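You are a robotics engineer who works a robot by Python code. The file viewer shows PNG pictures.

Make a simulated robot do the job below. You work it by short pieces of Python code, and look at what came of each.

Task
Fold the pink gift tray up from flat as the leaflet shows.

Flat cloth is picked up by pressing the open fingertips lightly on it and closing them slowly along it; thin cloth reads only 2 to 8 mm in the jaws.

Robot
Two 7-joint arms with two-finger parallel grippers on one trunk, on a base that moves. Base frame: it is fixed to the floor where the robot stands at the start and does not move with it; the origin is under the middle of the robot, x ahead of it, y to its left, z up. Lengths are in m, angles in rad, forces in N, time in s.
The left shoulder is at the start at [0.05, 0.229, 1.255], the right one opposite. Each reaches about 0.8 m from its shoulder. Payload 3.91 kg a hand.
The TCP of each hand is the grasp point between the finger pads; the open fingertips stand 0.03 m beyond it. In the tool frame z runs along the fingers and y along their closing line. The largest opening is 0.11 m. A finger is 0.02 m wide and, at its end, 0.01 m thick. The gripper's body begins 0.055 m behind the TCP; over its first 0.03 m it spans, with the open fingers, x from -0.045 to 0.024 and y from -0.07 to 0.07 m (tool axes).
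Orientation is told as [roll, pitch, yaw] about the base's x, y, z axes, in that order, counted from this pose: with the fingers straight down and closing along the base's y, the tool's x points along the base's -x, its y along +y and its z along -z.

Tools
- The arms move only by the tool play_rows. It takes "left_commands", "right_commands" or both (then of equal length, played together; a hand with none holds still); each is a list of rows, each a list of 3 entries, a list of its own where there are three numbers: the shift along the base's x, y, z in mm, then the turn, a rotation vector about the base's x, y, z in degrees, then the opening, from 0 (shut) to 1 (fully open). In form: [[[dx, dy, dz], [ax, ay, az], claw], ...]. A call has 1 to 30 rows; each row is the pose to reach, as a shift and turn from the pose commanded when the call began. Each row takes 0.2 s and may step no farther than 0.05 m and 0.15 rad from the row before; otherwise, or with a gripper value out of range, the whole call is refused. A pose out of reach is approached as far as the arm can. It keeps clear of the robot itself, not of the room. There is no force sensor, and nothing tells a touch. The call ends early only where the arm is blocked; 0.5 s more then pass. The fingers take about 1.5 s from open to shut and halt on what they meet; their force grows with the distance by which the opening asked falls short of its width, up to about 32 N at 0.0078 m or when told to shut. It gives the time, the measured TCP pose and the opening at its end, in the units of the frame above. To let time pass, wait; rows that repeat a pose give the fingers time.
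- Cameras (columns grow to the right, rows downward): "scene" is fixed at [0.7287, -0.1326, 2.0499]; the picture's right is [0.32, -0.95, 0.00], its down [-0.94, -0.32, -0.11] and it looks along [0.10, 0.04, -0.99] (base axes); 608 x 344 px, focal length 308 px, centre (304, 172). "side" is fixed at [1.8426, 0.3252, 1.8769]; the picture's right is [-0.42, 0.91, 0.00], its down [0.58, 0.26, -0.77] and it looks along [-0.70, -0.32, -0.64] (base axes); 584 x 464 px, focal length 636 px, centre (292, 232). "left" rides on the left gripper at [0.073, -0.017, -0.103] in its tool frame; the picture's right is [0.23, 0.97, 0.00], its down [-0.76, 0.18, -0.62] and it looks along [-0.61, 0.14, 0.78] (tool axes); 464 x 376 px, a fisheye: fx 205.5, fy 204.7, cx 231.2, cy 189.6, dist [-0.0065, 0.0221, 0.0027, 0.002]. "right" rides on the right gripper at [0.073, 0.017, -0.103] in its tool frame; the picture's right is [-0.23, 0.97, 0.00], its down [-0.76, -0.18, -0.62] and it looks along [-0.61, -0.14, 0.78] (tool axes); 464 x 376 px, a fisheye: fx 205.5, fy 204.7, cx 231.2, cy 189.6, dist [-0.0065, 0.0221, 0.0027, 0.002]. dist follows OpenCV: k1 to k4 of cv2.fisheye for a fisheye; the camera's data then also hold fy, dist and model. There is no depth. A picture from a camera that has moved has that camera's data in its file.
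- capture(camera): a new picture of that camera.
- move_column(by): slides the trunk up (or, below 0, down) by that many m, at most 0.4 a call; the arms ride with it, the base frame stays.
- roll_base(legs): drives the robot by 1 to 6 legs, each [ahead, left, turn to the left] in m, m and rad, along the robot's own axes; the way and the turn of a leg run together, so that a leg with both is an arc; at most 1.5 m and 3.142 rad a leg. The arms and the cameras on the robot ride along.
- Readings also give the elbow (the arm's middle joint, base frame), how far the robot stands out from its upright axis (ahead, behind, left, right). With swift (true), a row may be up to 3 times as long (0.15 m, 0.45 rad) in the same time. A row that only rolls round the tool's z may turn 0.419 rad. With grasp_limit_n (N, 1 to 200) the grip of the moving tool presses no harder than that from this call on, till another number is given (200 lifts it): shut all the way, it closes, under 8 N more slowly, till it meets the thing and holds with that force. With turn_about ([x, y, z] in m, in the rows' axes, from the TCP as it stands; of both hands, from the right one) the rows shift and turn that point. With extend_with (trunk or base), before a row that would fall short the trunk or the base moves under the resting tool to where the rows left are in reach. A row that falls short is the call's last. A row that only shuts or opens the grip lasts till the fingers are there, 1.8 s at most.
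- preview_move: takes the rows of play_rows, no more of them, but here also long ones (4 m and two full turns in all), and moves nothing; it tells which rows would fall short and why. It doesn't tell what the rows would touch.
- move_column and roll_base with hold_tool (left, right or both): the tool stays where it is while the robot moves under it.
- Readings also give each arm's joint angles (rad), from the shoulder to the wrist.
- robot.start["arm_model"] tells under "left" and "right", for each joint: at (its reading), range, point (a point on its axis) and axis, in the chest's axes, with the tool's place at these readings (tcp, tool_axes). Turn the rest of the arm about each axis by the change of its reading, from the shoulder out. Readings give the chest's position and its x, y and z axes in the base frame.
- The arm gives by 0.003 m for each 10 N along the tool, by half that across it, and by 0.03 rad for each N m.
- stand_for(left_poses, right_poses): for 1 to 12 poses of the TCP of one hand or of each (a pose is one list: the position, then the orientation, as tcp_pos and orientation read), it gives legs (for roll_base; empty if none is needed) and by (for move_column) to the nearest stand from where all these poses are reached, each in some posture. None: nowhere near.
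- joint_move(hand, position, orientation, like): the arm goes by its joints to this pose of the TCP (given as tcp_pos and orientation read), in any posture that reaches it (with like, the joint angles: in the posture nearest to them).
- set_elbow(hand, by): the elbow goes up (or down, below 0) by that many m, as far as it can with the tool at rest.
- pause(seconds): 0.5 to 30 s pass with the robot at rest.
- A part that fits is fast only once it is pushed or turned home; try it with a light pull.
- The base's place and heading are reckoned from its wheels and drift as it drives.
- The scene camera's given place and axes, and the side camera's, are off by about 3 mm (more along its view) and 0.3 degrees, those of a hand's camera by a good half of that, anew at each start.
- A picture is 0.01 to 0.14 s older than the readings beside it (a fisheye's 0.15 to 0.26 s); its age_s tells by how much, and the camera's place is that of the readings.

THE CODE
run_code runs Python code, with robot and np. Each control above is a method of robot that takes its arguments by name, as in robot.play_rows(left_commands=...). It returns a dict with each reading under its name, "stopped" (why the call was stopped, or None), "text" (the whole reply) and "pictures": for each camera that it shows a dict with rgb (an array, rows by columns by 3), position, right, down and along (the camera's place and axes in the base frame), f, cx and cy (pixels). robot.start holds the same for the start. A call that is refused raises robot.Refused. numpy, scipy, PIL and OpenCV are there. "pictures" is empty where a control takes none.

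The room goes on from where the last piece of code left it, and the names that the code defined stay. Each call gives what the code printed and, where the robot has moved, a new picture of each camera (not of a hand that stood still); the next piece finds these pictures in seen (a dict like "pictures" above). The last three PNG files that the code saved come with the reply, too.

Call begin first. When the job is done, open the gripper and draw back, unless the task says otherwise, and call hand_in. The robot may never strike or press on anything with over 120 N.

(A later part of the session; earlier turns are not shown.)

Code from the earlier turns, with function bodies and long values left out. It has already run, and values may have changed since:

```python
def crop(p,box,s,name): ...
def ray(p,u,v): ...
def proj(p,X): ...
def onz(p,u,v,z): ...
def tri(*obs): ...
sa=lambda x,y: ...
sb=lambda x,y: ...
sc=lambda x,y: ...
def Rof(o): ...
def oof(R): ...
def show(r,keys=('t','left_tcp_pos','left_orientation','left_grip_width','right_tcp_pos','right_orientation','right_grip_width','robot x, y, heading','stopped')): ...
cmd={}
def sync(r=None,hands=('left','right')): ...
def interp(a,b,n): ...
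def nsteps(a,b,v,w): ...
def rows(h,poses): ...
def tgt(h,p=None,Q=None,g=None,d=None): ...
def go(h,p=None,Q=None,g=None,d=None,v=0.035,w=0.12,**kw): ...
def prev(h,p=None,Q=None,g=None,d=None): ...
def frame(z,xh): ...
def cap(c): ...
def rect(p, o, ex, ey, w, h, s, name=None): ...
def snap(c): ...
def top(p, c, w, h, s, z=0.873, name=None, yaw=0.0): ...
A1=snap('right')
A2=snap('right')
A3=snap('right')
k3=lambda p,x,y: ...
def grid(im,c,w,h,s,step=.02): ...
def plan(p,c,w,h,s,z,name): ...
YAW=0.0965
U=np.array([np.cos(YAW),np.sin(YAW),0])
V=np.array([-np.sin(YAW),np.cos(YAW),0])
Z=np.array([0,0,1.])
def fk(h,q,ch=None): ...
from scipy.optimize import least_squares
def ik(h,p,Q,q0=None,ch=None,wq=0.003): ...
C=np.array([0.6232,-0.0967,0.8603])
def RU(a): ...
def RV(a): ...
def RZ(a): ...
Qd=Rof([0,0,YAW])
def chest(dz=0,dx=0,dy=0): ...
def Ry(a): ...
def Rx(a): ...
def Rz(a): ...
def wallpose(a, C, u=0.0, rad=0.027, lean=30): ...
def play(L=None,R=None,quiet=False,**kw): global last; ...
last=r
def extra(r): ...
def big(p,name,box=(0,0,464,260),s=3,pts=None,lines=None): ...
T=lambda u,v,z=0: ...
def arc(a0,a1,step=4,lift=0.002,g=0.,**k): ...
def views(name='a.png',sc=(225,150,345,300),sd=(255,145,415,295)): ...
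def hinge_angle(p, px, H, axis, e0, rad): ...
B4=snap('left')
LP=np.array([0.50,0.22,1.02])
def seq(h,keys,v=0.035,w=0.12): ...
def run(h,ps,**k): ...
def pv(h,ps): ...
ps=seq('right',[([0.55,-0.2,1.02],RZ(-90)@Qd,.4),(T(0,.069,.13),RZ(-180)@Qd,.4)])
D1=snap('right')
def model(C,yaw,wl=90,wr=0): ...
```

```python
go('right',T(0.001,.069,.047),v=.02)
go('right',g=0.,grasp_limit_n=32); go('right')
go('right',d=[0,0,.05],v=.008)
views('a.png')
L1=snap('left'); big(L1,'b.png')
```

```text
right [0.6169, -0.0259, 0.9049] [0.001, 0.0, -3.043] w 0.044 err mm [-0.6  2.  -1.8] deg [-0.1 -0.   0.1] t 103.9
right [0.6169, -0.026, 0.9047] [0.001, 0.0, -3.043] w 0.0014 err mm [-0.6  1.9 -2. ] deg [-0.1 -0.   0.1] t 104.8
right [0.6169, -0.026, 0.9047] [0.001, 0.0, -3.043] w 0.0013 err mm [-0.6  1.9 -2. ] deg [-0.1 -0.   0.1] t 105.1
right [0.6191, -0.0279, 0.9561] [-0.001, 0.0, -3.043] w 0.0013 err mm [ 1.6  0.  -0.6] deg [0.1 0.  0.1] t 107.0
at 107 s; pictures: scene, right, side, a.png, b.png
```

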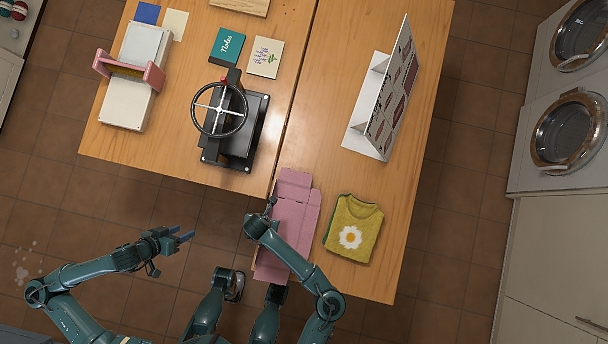

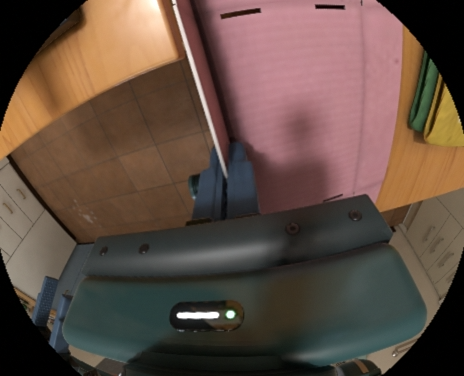

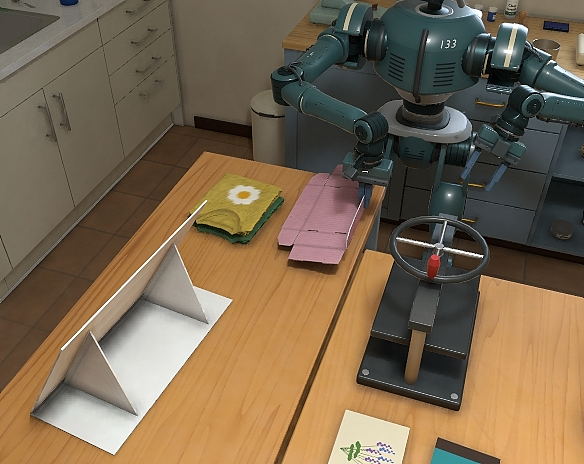

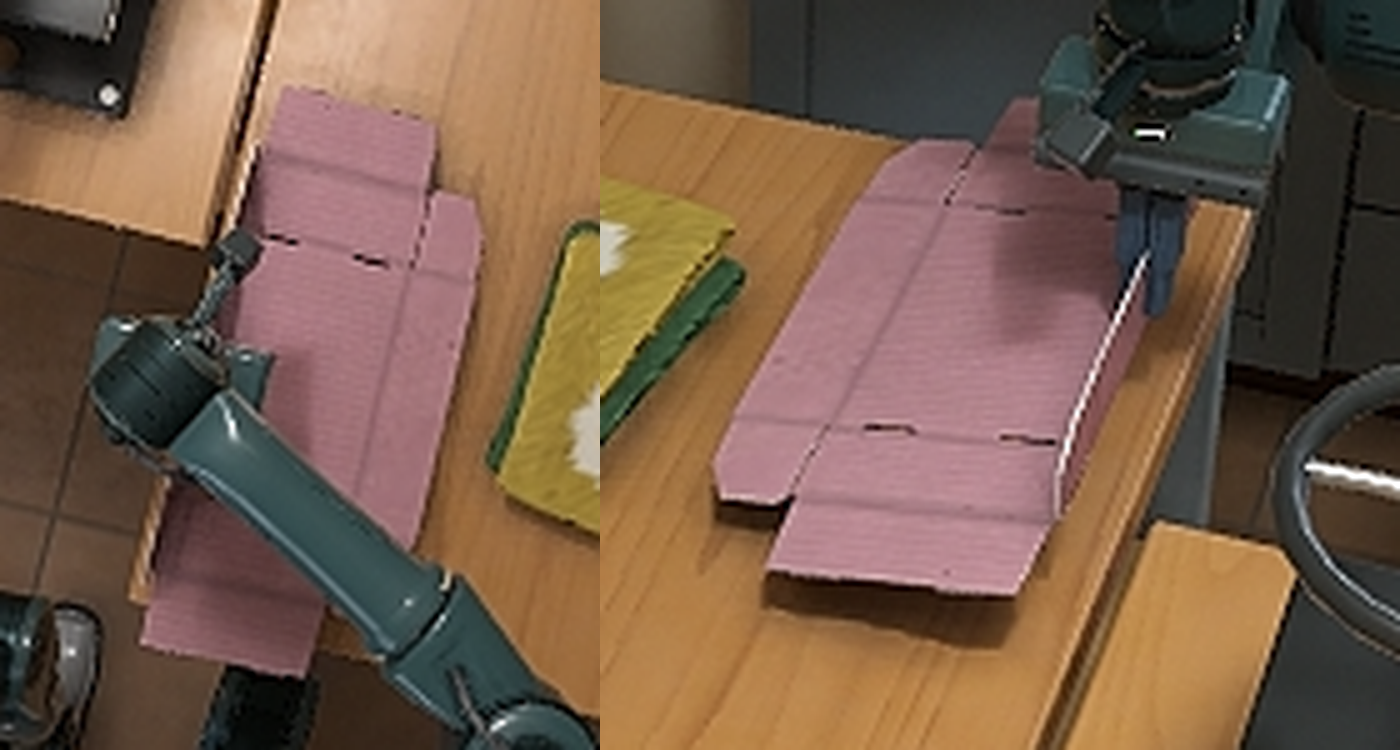

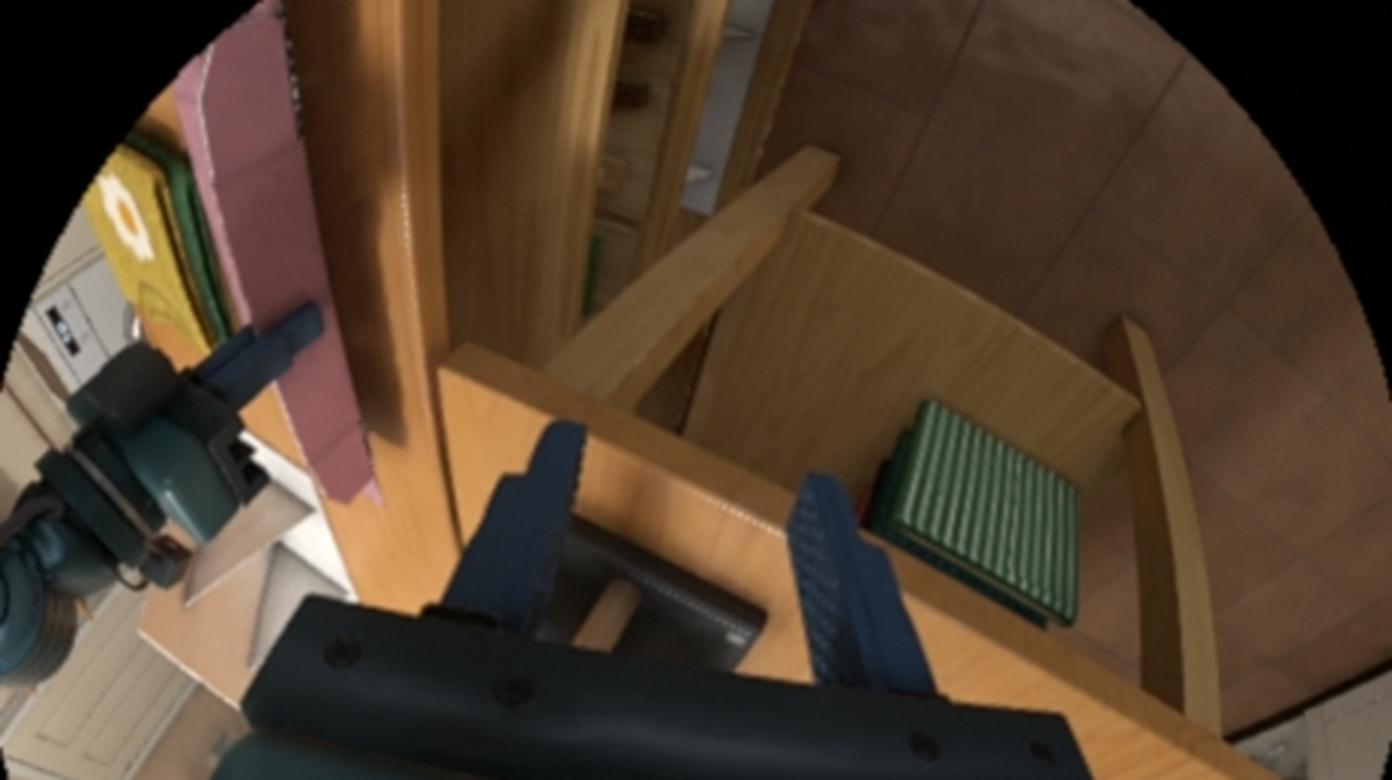

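```python
go('right',d=[0,0,.045],v=.012)
C0=C.copy(); hz=.047+.095
ps=[]
for a in np.arange(4,181,4):
    c=C0+(-U*.04+V*.02)*np.sin(np.radians(a))+V*0.002*a/180
    ps.append([c+RZ(a)@(V*.0665)+Z*hz,RZ(a-180)@Qd,0.])
pv('right',ps)
run('right',ps)
views('a.png')
```

```text
right [0.6178, -0.0283, 1.0014] [0.001, 0.0, -3.043] w 0.0013 err mm [ 0.3 -0.4 -0.3] deg [-0.1 -0.   0.1] t 108.2
every row is in reach
right [0.6294, -0.161, 1.0032] [0.003, 0.0, 0.096] w 0.0013 err mm [-0.  -0.1  1.5] deg [ 0.2  0.  -0. ] t 118.2
at 118 s; pictures: scene, right, side, a.png
```

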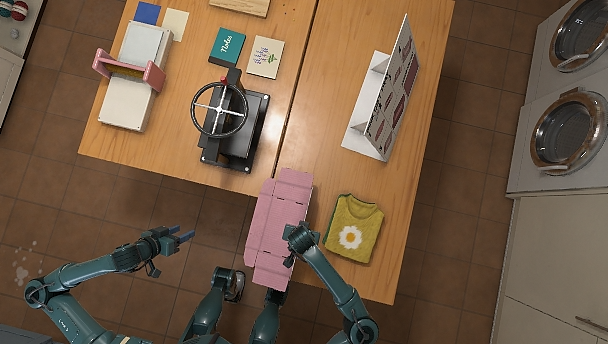

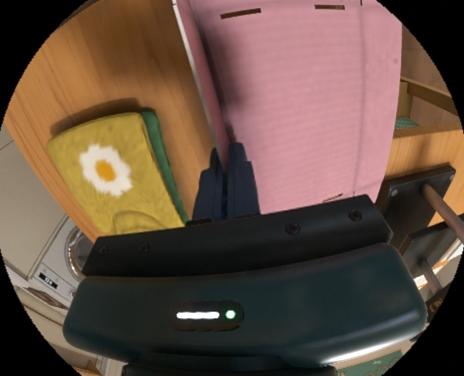

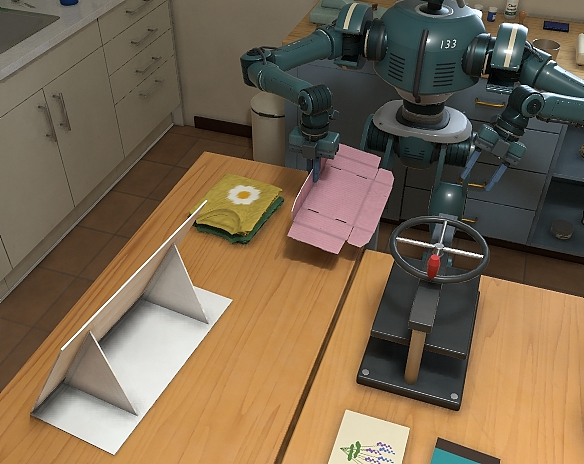

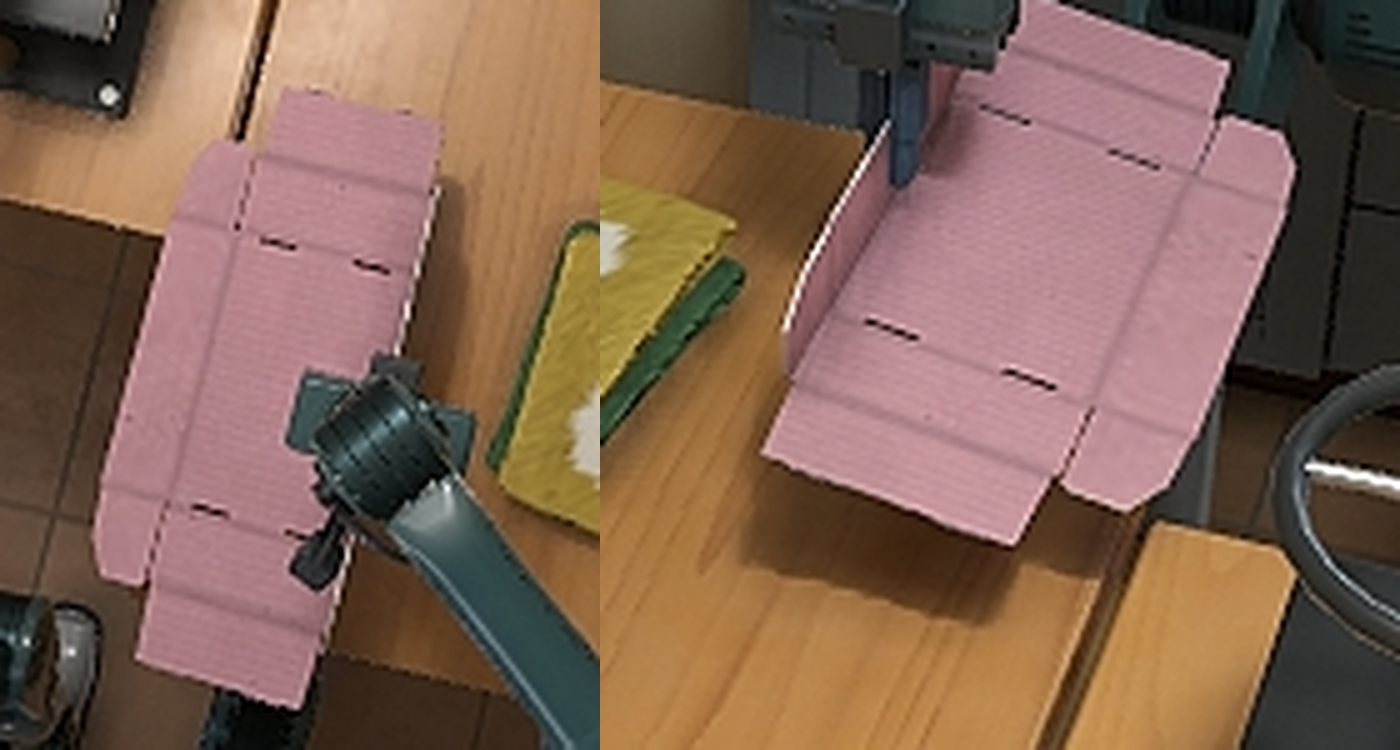

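```python
go('right',d=[0,0,-.095],v=.012)
go('right',g=.4); go('right',d=[0,0,.085],v=.025)
E1=snap('right')
tcp=np.array(last['right_tcp_pos']);Qr=Rof(last['right_orientation'])
for px in ((392,238),(82,275),(428,315),(63,335),(380,200),(103,232)):
    o,d=ray(E1,*px);o=Qr.T@(o-tcp);d=Qr.T@d
    print(px,o+d*(0.024-o[0])/d[0])
C=C0+V*.002
big(E1,'a.png',lines=model(C,YAW,0,90))
```

```text
right [0.6334, -0.1615, 0.9075] [0.005, 0.0, 0.094] w 0.0013 err mm [ 4.  -0.6  0.8] deg [ 0.3  0.  -0.1] t 120.3
right [0.6311, -0.1611, 0.9074] [0.005, -0.002, 0.094] w 0.0435 err mm [ 1.7 -0.2  0.7] deg [ 0.3 -0.1 -0.1] t 121.2
right [0.6304, -0.1599, 0.9925] [0.005, -0.002, 0.094] w 0.0435 err mm [1.  1.  0.8] deg [ 0.3 -0.1 -0.1] t 122.5
(392, 238) [ 0.024   0.0531 -0.0767]
(82, 275) [ 0.024  -0.055  -0.0769]
(428, 315) [ 0.024   0.052  -0.1007]
(63, 335) [ 0.024  -0.0522 -0.1015]
(380, 200) [ 0.024   0.0575 -0.061 ]
(103, 232) [ 0.024  -0.0545 -0.054 ]
at 122 s; pictures: scene, right, side, a.png
```

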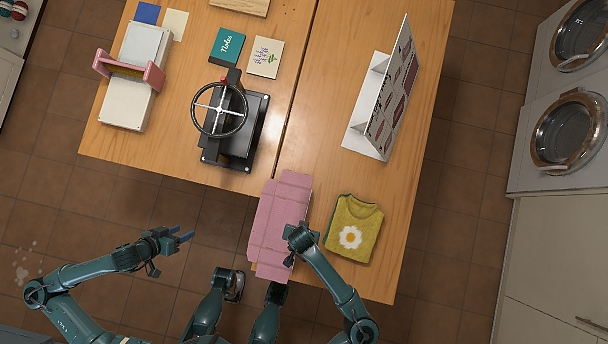

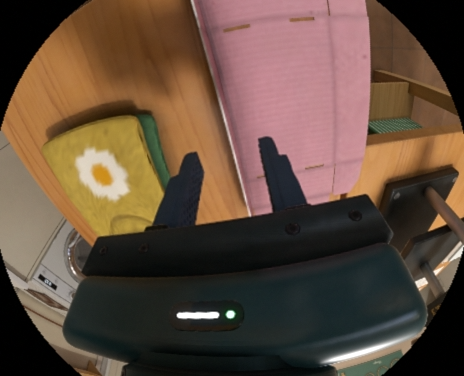

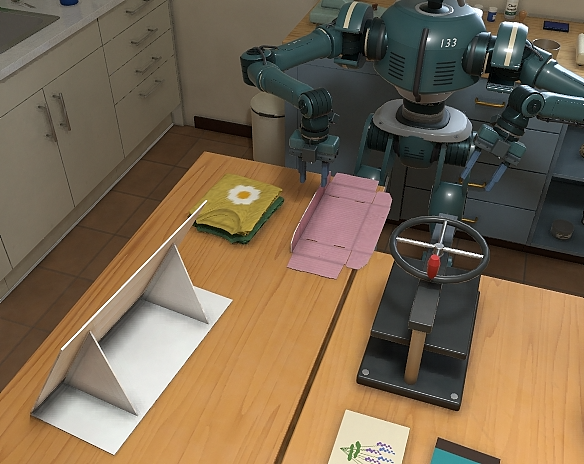

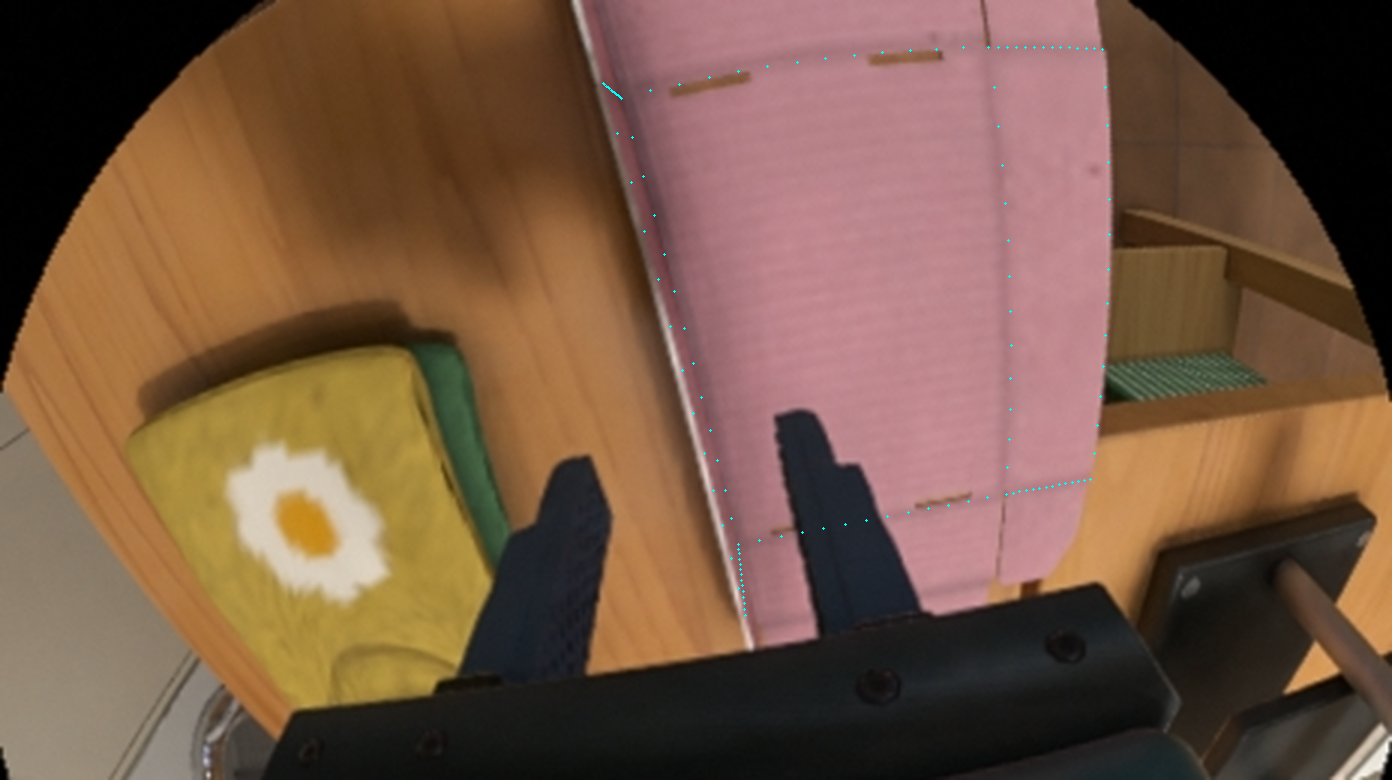

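```python
RP=np.array([0.45,-0.43,1.03])
go('right',RP,g=1.)
p,Q=wallpose(30,C,lean=25); p2,Q2=wallpose(0,C,lean=25,rad=0.087); p3,Q3=wallpose(0,C,lean=25,rad=0.028)
run('left',seq('left',[([0.55,0.12,0.97],Q,.35),(p2,Q2,.35)]))
go('left',p3,Q3,v=.015)
B=snap('left'); big(B,'a.png',lines=model(C,YAW,0,90))
```

```text
right [0.4495, -0.4306, 1.0311] [0.003, 0.001, 0.096] w 0.1098 err mm [-0.5 -0.6  1.1] deg [ 0.2  0.1 -0. ] t 125.0
left [0.5914, 0.0843, 0.8574] [-1.558, 0.019, 0.541] w 0.0389 err mm [-1.5 -0.6 -2.3] deg [0.1 1.3 0.5] t 128.7
EXTRA ['left hand out of reach, approached as far as the arm can: row 1 (row 1: joint 7 at its end (1 is at the shoulder); short by 0.015 m and 0.017 rad)']
STOPPED None
left [0.5916, 0.0843, 0.8578] [-1.559, 0.017, 0.539] w 0.0389 err mm [-7.  58.1 -1.9] deg [0.1 1.2 0.3] t 128.9
Traceback (most recent call last):
  File "code30", line 6, in <module>
    go('left',p3,Q3,v=.015)
    ~~^^^^^^^^^^^^^^^^^^^^^
  File "code6", line 40, in go
    return play(L=ps,**kw) if h=='left' else play(R=ps,**kw)
           ~~~~^^^^^^^^^^^
  File "code17", line 22, in play
    sync(r,[h for h,x in (('left',L),('right',R)) if x]); raise RuntimeError('stopped')
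                                                          ^^^^^^^^^^^^^^^^^^^^^^^^^^^^^
RuntimeError: stopped
at 129 s; pictures: scene, right, left, side
```

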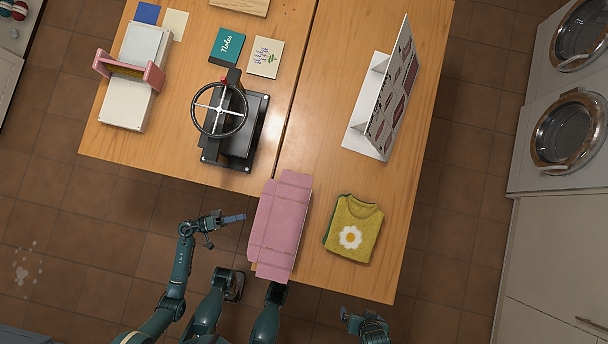

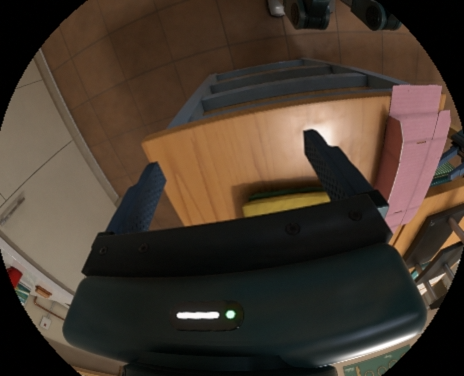

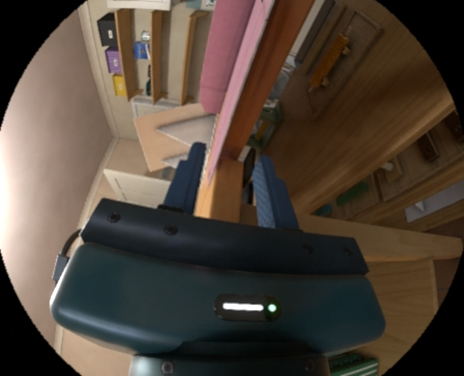

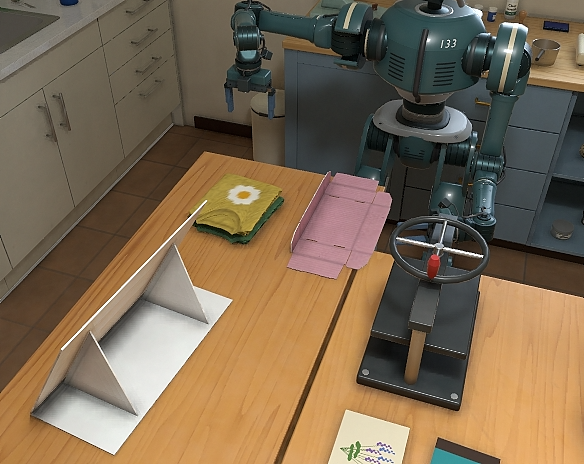

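```python
print(last['left_joint angles'],last['left_elbow'])
r=robot.set_elbow(hand='left',by=0.2); last=r; sync(r,['left']); print(extra(r),r['stopped'],r['left_joint angles'],r['left_elbow'],r['left_tcp_pos'])
```

```text
[0.124, -0.019, 0.08, 1.546, -1.651, 1.199, -3.012] [0.1969, 0.1994, 0.8508]
['left hand out of reach, approached as far as the arm can: row 1'] None [0.126, -0.019, 0.08, 1.546, -1.651, 1.199, -3.012] [0.1969, 0.1994, 0.8508] [0.5898, 0.0854, 0.859]
at 129 s; pictures: scene, side
```

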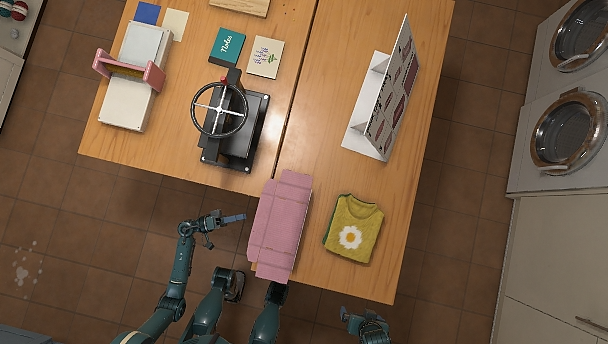

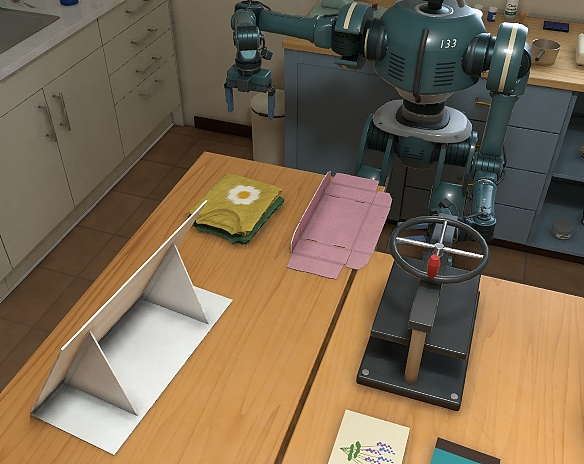

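```python
p,Q=wallpose(45,C,lean=25)
go('left',[0.55,0.11,1.0],Q)
print(last['left_joint angles'],last['left_elbow'])
r=robot.set_elbow(hand='left',by=0.25); last=r; sync(r,['left']); print(extra(r),r['stopped'],r['left_joint angles'],r['left_elbow'],r['left_tcp_pos'])
```

```text
left [0.5494, 0.1106, 1.0001] [-0.825, -0.303, 0.414] w 0.0389 err mm [-0.6  0.6  0.1] deg [0.5 0.2 0.1] t 131.3
[0.443, 0.276, -0.176, 2.162, -2.234, 1.679, -2.25] [0.2768, 0.2916, 0.8947]
[] None [1.504, 1.04, -1.607, 2.161, -1.84, 0.656, -1.724] [0.2901, 0.469, 1.142] [0.5501, 0.1091, 0.9997]
at 134 s; pictures: scene, left, side
```

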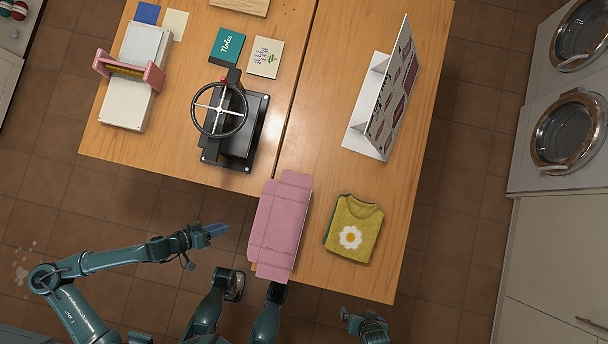

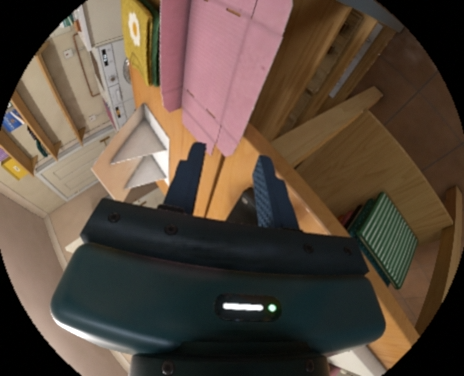

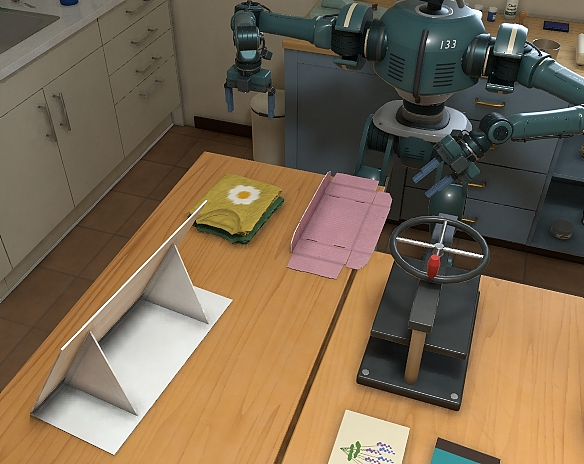

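```python
go('left',p2,Q2,v=.025); print(last['left_joint angles'])
go('left',p3,Q3,v=.015); print(last['left_joint angles'])
B=snap('left'); big(B,'a.png',lines=model(C,YAW,0,90))
pv('left',arc(0,134,lean=25,rad=0.028))
```

```text
left [0.5909, 0.0836, 0.8594] [-1.574, 0.001, 0.532] w 0.0389 err mm [-2.  -1.3 -0.3] deg [-0.2 -0.  -0. ] t 136.7
[1.182, 0.738, -2.023, 1.531, -2.121, -0.716, -1.41]
left [0.5967, 0.0267, 0.8608] [-1.572, 0.001, 0.534] w 0.0389 err mm [-1.9  0.5  1.1] deg [-0.1  0.   0.1] t 138.1
[1.122, 0.627, -1.925, 1.525, -2.026, -0.604, -1.531]
every row is in reach
at 138 s; pictures: scene, left, side, a.png
```

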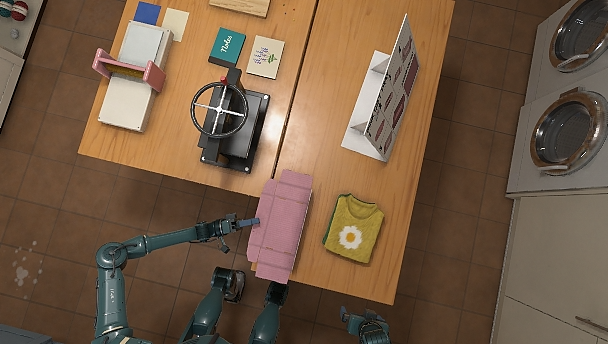

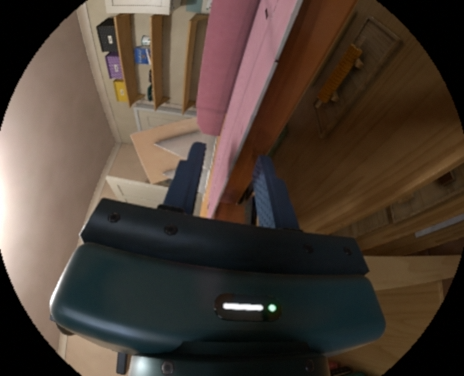

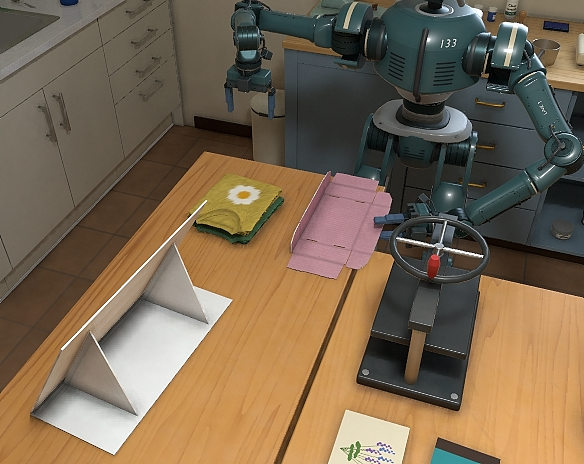

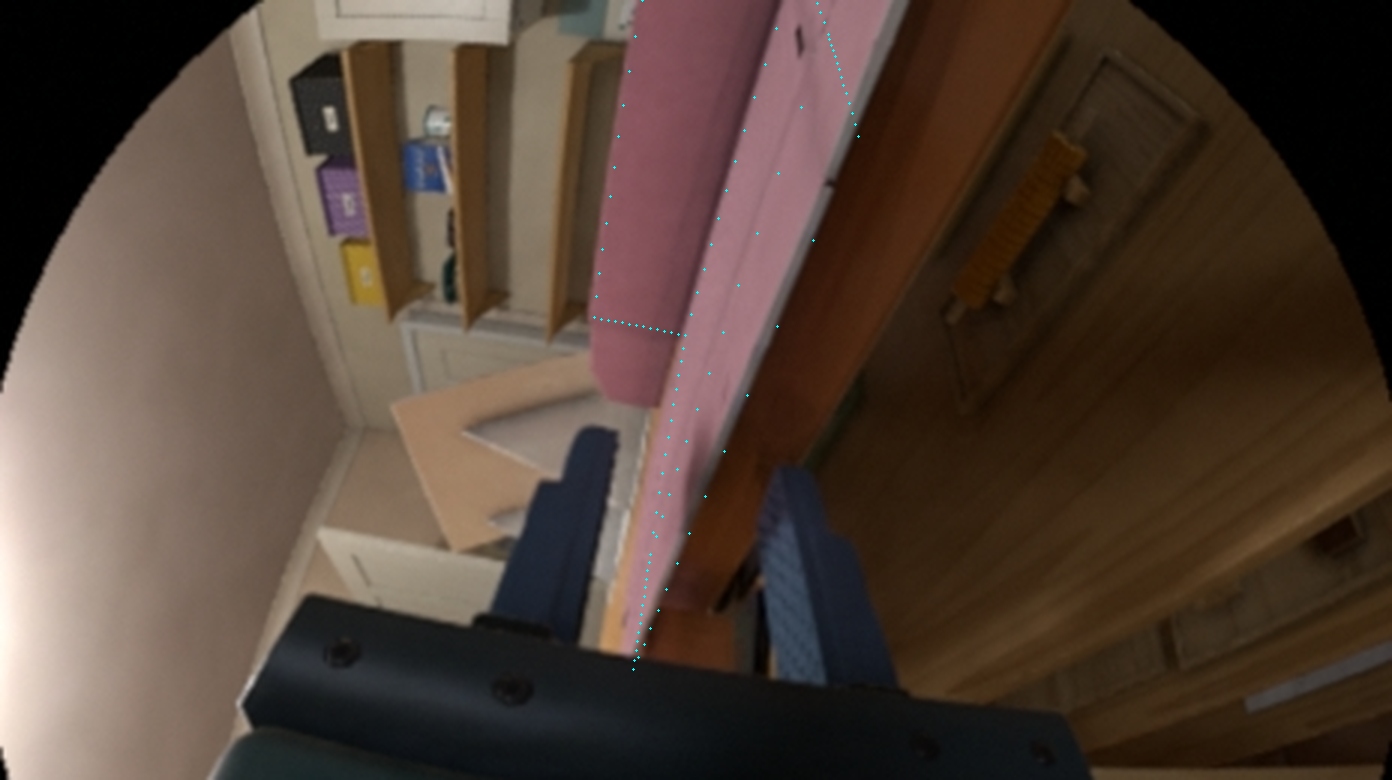

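```python
go('left',g=0.,grasp_limit_n=25); go('left')
play(L=arc(0,124,lean=25,rad=0.028))
views('a.png')
big(snap('right'),'b.png',box=(300,40,464,260),s=4)
big(snap('left'),'c.png',box=(0,0,464,376),s=2.4)
```

```text
left [0.5968, 0.0267, 0.8611] [-1.572, 0.001, 0.534] w 0.001 err mm [-1.8  0.5  1.4] deg [-0.1  0.   0.1] t 139.7
left [0.5968, 0.0267, 0.8611] [-1.572, 0.001, 0.534] w 0.001 err mm [-1.8  0.5  1.4] deg [-0.1  0.   0.1] t 140.0
left [0.6062, -0.0604, 0.9074] [0.639, -0.36, -0.153] w 0.001 err mm [-0.7 -0.9 -0.1] deg [-0.1 -0.1  0.3] t 146.9
at 147 s; pictures: scene, left, side, a.png, b.png, c.png
```

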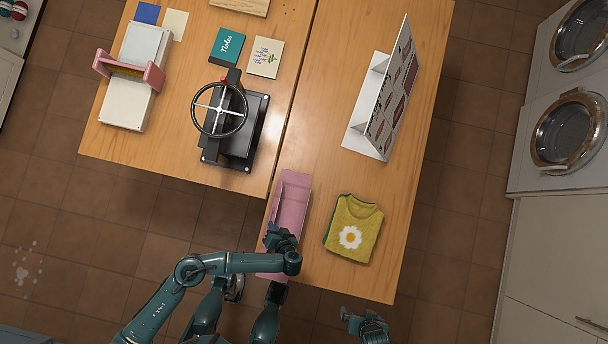

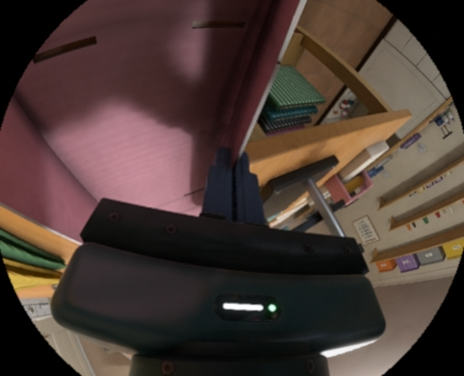

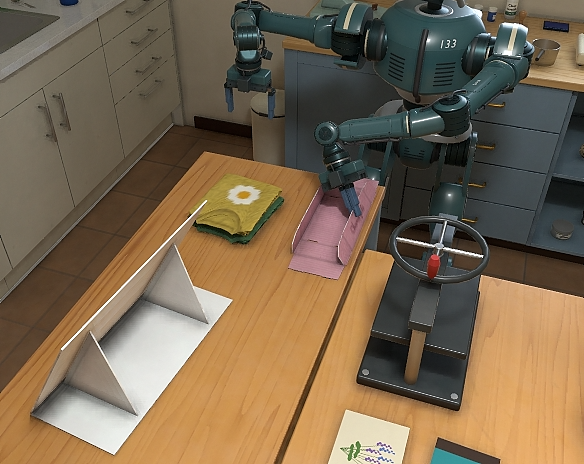

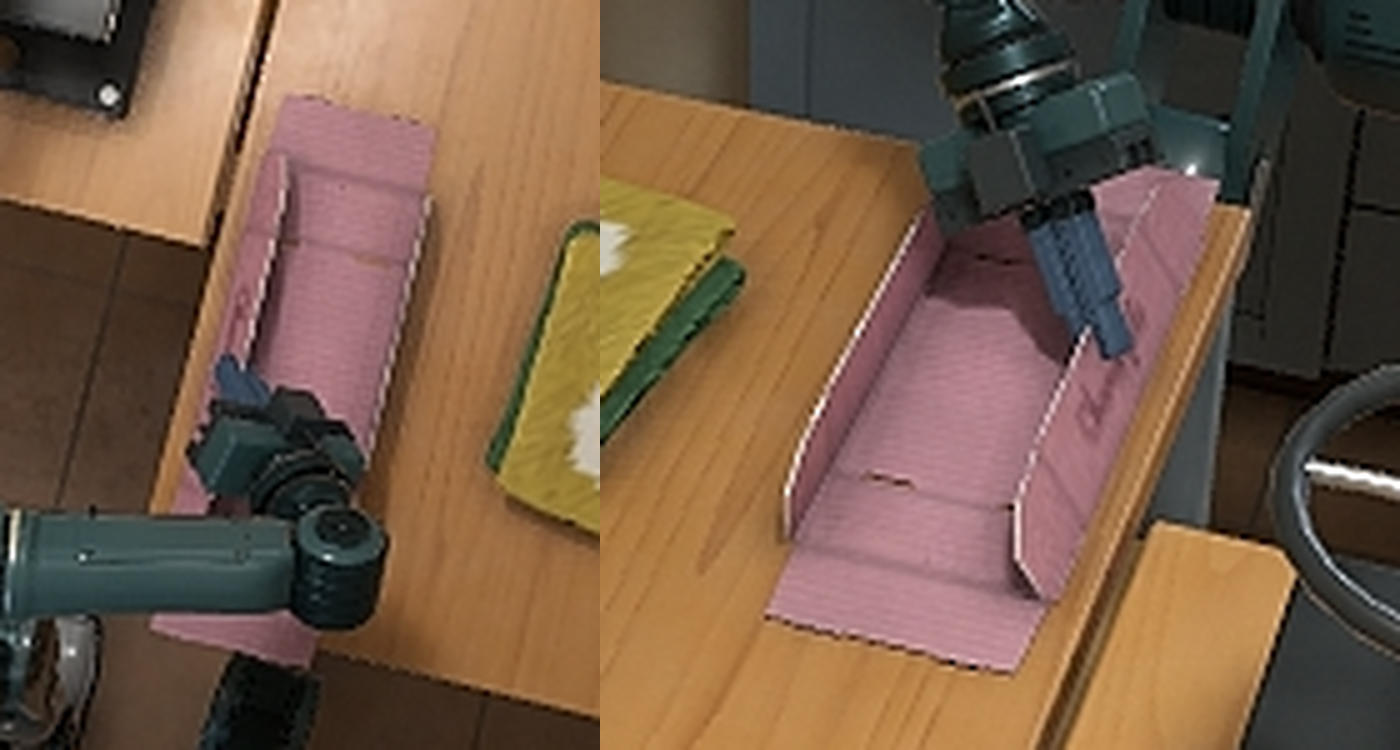

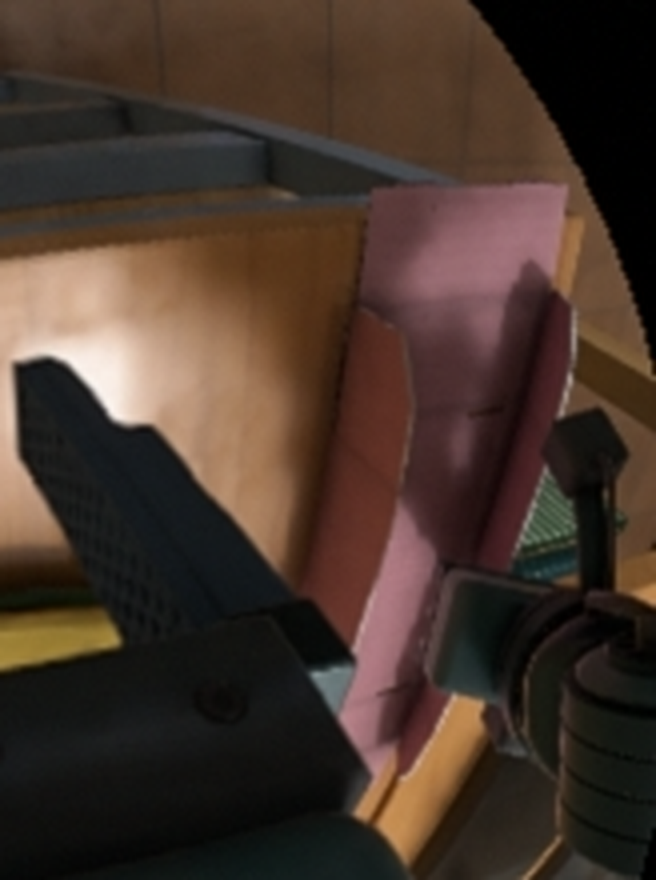

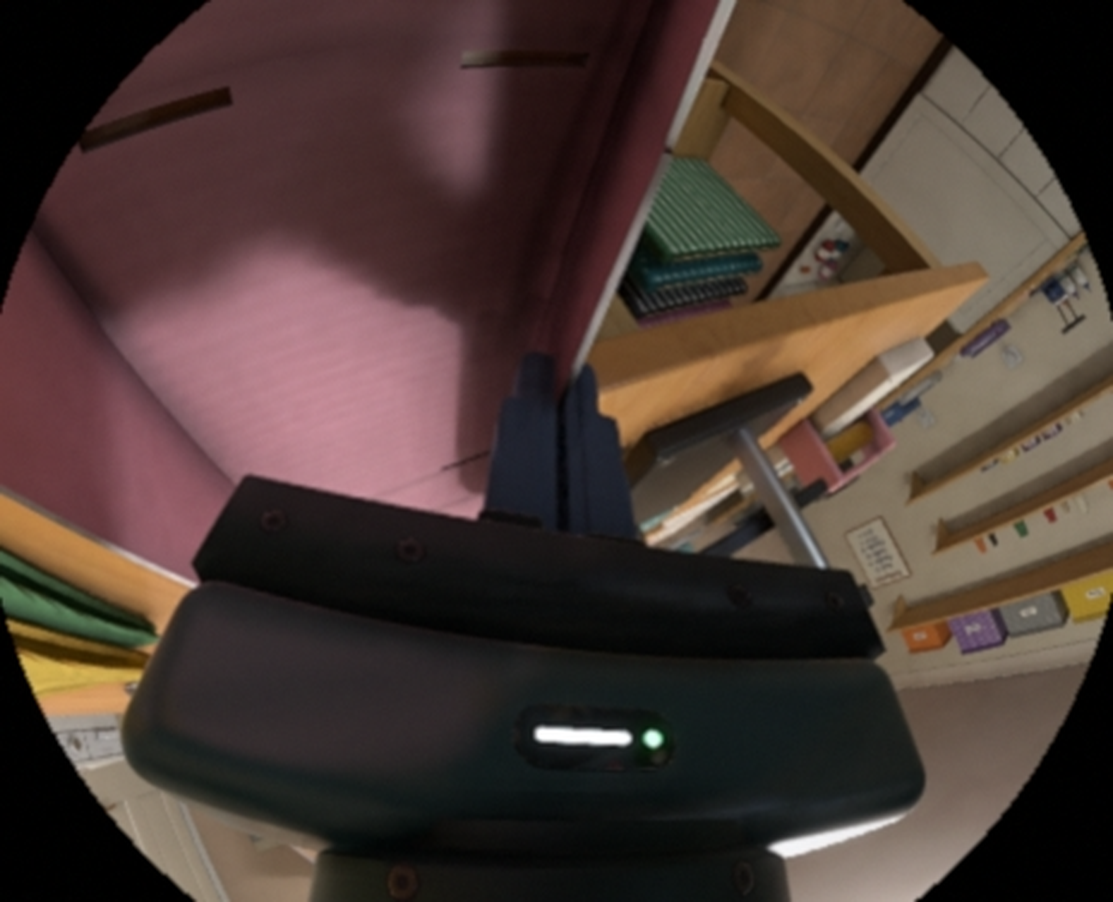

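```python
play(L=arc(124,133,step=3,lean=25,rad=0.028,lift=.0015))
robot.pause(seconds=1)
views('a.png')
play(L=arc(133,90,lean=25,rad=0.028,lift=0.001))
go('left',g=0.4); go('left',d=[-0.02,0,0.07],v=.02)
go('left',T(0,0.0,.14),Qd,g=1.)
B=snap('left'); big(B,'b.png',lines=model(C,YAW,90,90))
```

```text
left [0.6051, -0.0673, 0.9037] [0.785, -0.32, -0.203] w 0.001 err mm [-2.4 -1.1  2.1] deg [-0.8 -0.2  0.2] t 147.9
left [0.6039, -0.0274, 0.9183] [-0.014, -0.439, 0.102] w 0.001 err mm [0.  1.3 2.4] deg [-0.7 -0.2 -0. ] t 151.5
left [0.6041, -0.0273, 0.9177] [-0.014, -0.432, 0.101] w 0.0441 err mm [0.2 1.4 1.8] deg [-0.7  0.2 -0.1] t 152.4
left [0.5814, -0.0279, 0.9885] [-0.016, -0.432, 0.101] w 0.0441 err mm [-2.5  0.8  2.6] deg [-0.9  0.2 -0.1] t 153.6
left [0.6223, -0.0941, 0.9992] [-0.014, 0.0, 0.099] w 0.11 err mm [-0.7  0.6 -0.5] deg [-0.8 -0.1  0.1] t 154.9
at 155 s; pictures: scene, left, side, a.png, b.png
```

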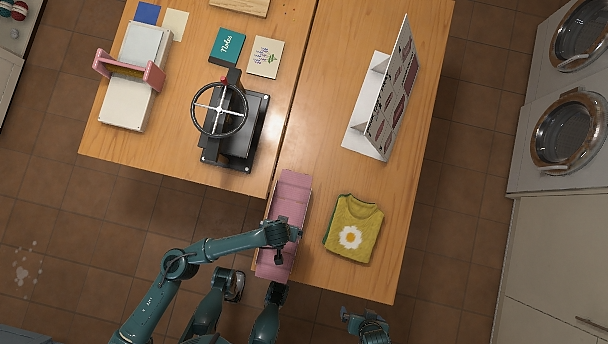

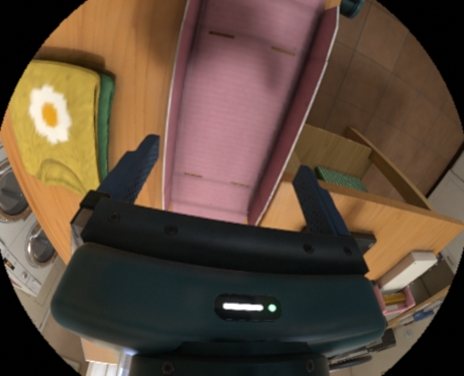

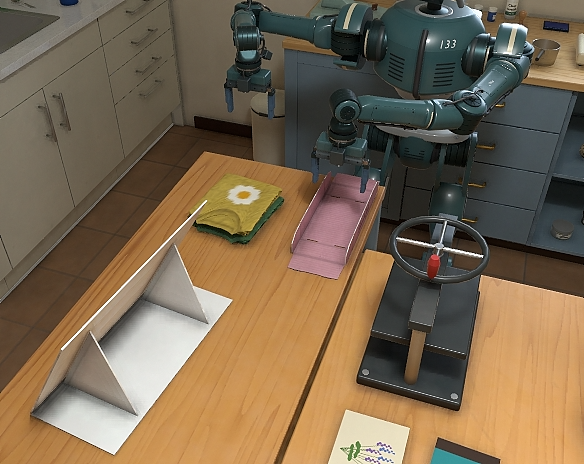

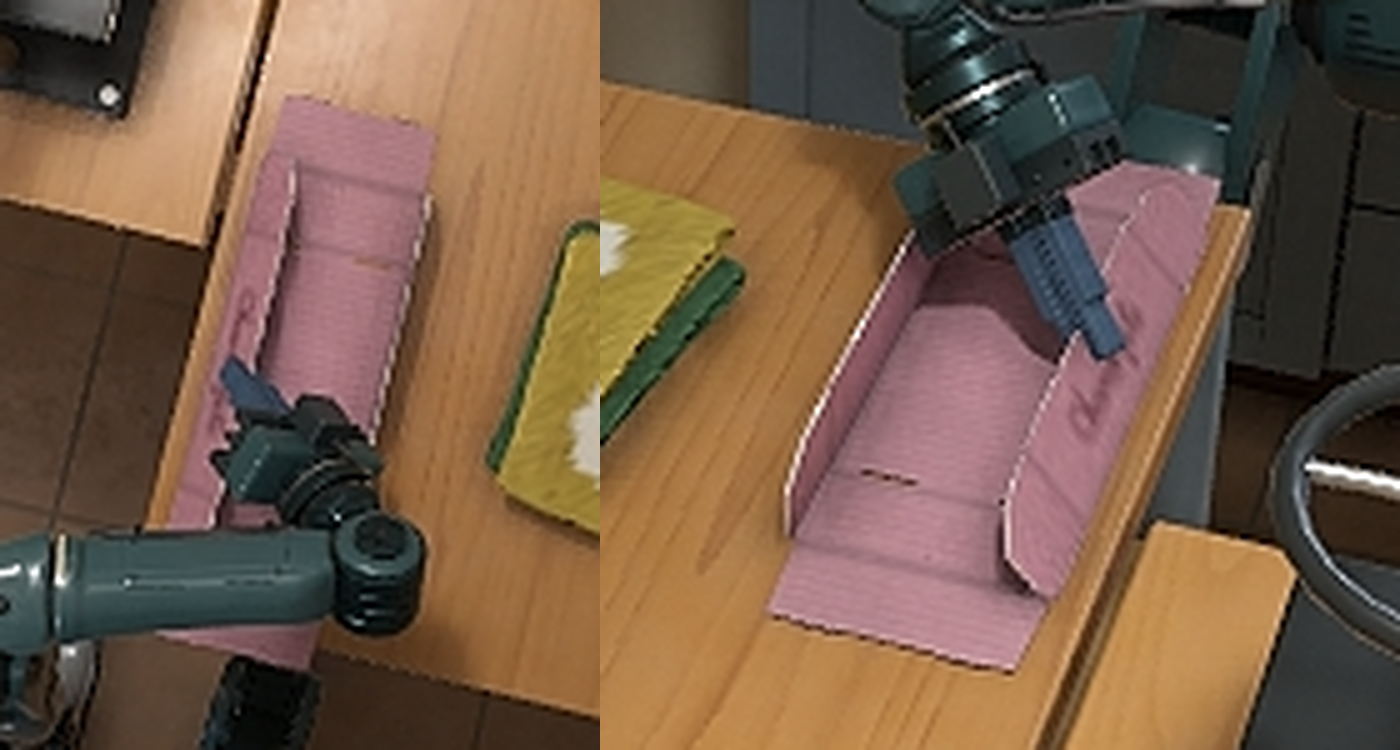

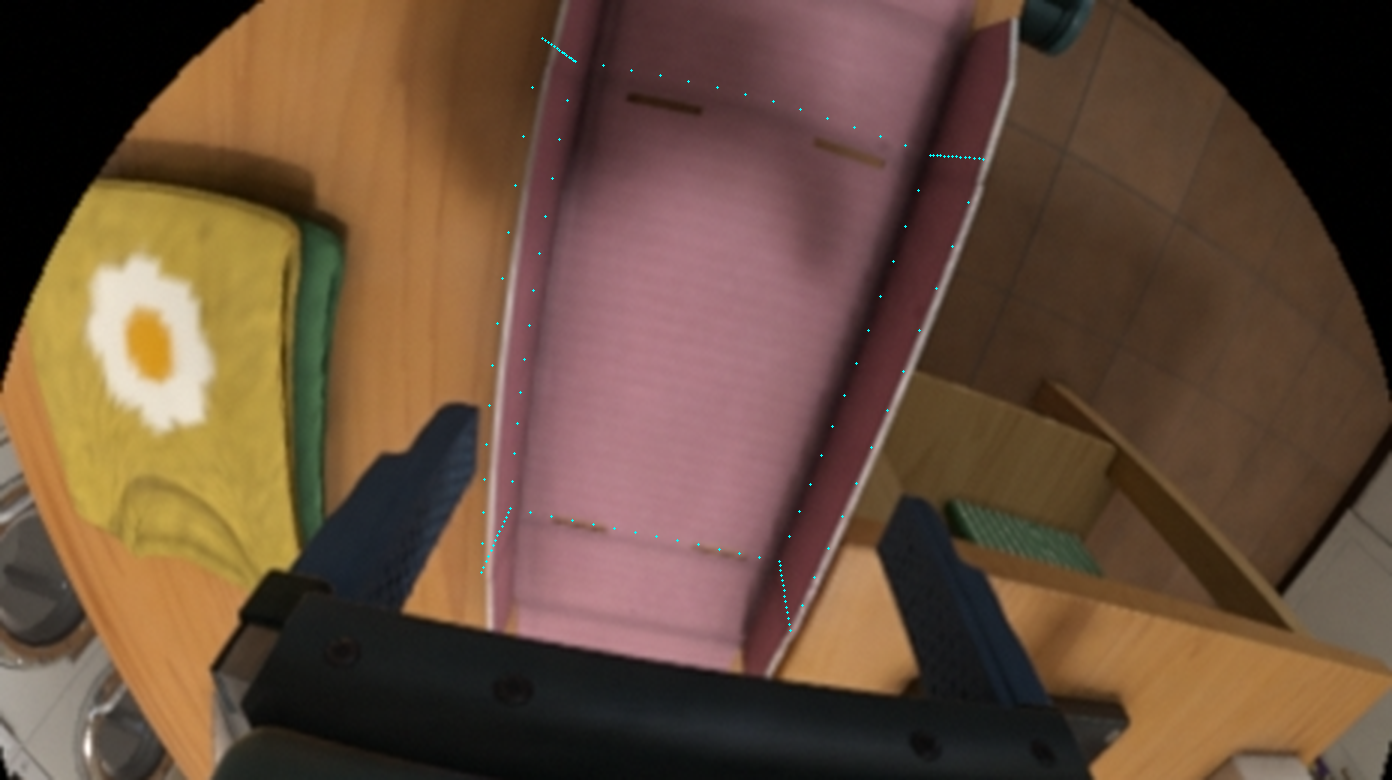

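```python
from scipy import ndimage as ndi
SU,SV=0.0955,0.035
def axes(yaw): return np.array([np.cos(yaw),np.sin(yaw),0]),np.array([-np.sin(yaw),np.cos(yaw),0])
def slots(p,C,yaw,z=0.8602):
    u,v=axes(yaw); out=[]; s=2500
    for a in(1,-1):
        for b in(1,-1):
            c=C+u*a*SU+v*b*SV; c[2]=z
            im=rect(p,c-v*.028-u*.016,v,u,.056,.032,s).astype(float)
            sc=(im[...,1]-im[...,2])/(im.sum(-1)+30); sc=ndi.gaussian_filter(sc,1.2); sc-=np.median(sc)
            if sc.max()<.03 or (im.sum(-1)<8).mean()>.05: continue
            lab,n=ndi.label(sc>sc.max()*.4)
            best=None
            for i in range(1,n+1):
                yy,xx=np.nonzero(lab==i); ln=(xx.max()-xx.min())/s; wd=len(xx)/max(xx.max()-xx.min(),1)/s
                if .021<ln<.033 and wd<.009: best=(c-v*.028-u*.016+v*(xx.max()+xx.min())/2/s+u*yy.mean()/s,(a*SU,b*SV))
            if best: out.append(best)
    return out
def fitpose(obs,C,yaw):
    def f(x):
        u,v=axes(x[2]); return np.concatenate([(np.r_[x[:2],0]+u*l[0]+v*l[1]-X)[:2] for X,l in obs])
    s=least_squares(f,[C[0],C[1],yaw]); print('fit',len(obs),s.x,'res mm',np.round(s.fun*1000,1))
    return np.array([s.x[0],s.x[1],C[2]]),s.x[2]
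for p in (A1,A2,A3): print([(np.round(X,4),l) for X,l in slots(p,C0,YAW)])
fitpose(sum([slots(p,C0,YAW) for p in (A1,A2,A3)],[]),C0,YAW)
o=slots(B,C,YAW); C1,Y1=fitpose(o,C,YAW)
TT=lambda u,v,z=0:C0+U*u+V*v+Z*z
uv=lambda X:np.round([(X-C0)@U,(X-C0)@V,X[2]-C0[2]],4)
print(uv(C1))
print('shirt',uv(tri(k3(A2,330,322),k3(A3,222,88))[0]),uv(tri(k3(A2,275,326),k3(A3,165,95))[0]),uv(onz(*k3(A2,55,435),.885)),uv(onz(*k3(A1,205,635),.868)))
for x,y in ((540,100),(508,300),(495,450)): print('A',hinge_angle(B,k3(B,x,y)[1:],C1-axes(Y1)[1]*.0665,-axes(Y1)[0],-axes(Y1)[1],.05))
for x,y in ((965,240),(910,380),(850,510)): print('B',hinge_angle(B,k3(B,x,y)[1:],C1+axes(Y1)[1]*.0665,axes(Y1)[0],axes(Y1)[1],.05))
```

```text
[(array([ 0.5233, -0.0712,  0.8602]), (-0.0955, 0.035)), (array([ 0.5304, -0.1413,  0.8602]), (-0.0955, -0.035))]
[(array([ 0.7167, -0.0537,  0.8602]), (0.0955, 0.035)), (array([ 0.7238, -0.1243,  0.8602]), (0.0955, -0.035))]
[(array([ 0.7164, -0.0529,  0.8602]), (0.0955, 0.035)), (array([ 0.7233, -0.1232,  0.8602]), (0.0955, -0.035))]
fit 6 [ 0.624  -0.0974  0.0924] res mm [ 2.3 -0.1  1.7  0.2 -0.9 -0.  -1.5  0.9 -0.6 -0.8 -1.1 -0.2]
fit 4 [ 0.6286 -0.092   0.0936] res mm [-0.   0.1 -0.1 -0.1  0.1  0.3  0.1 -0.3]
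[0.0058 0.0042 0.    ]
shirt [-0.0272 -0.1552  0.0086] [-0.0367 -0.1768  0.015 ] [-0.0514 -0.3505  0.0253] [-0.0487 -0.3207  0.0083]
A [89.0, -59.8]
A [89.2, -60.1]
A [90.0, -61.3]
B [87.2, -39.6]
B [87.0, -39.3]
B [88.7, -41.6]
at 155 s; pictures: none, as the robot has not moved
```

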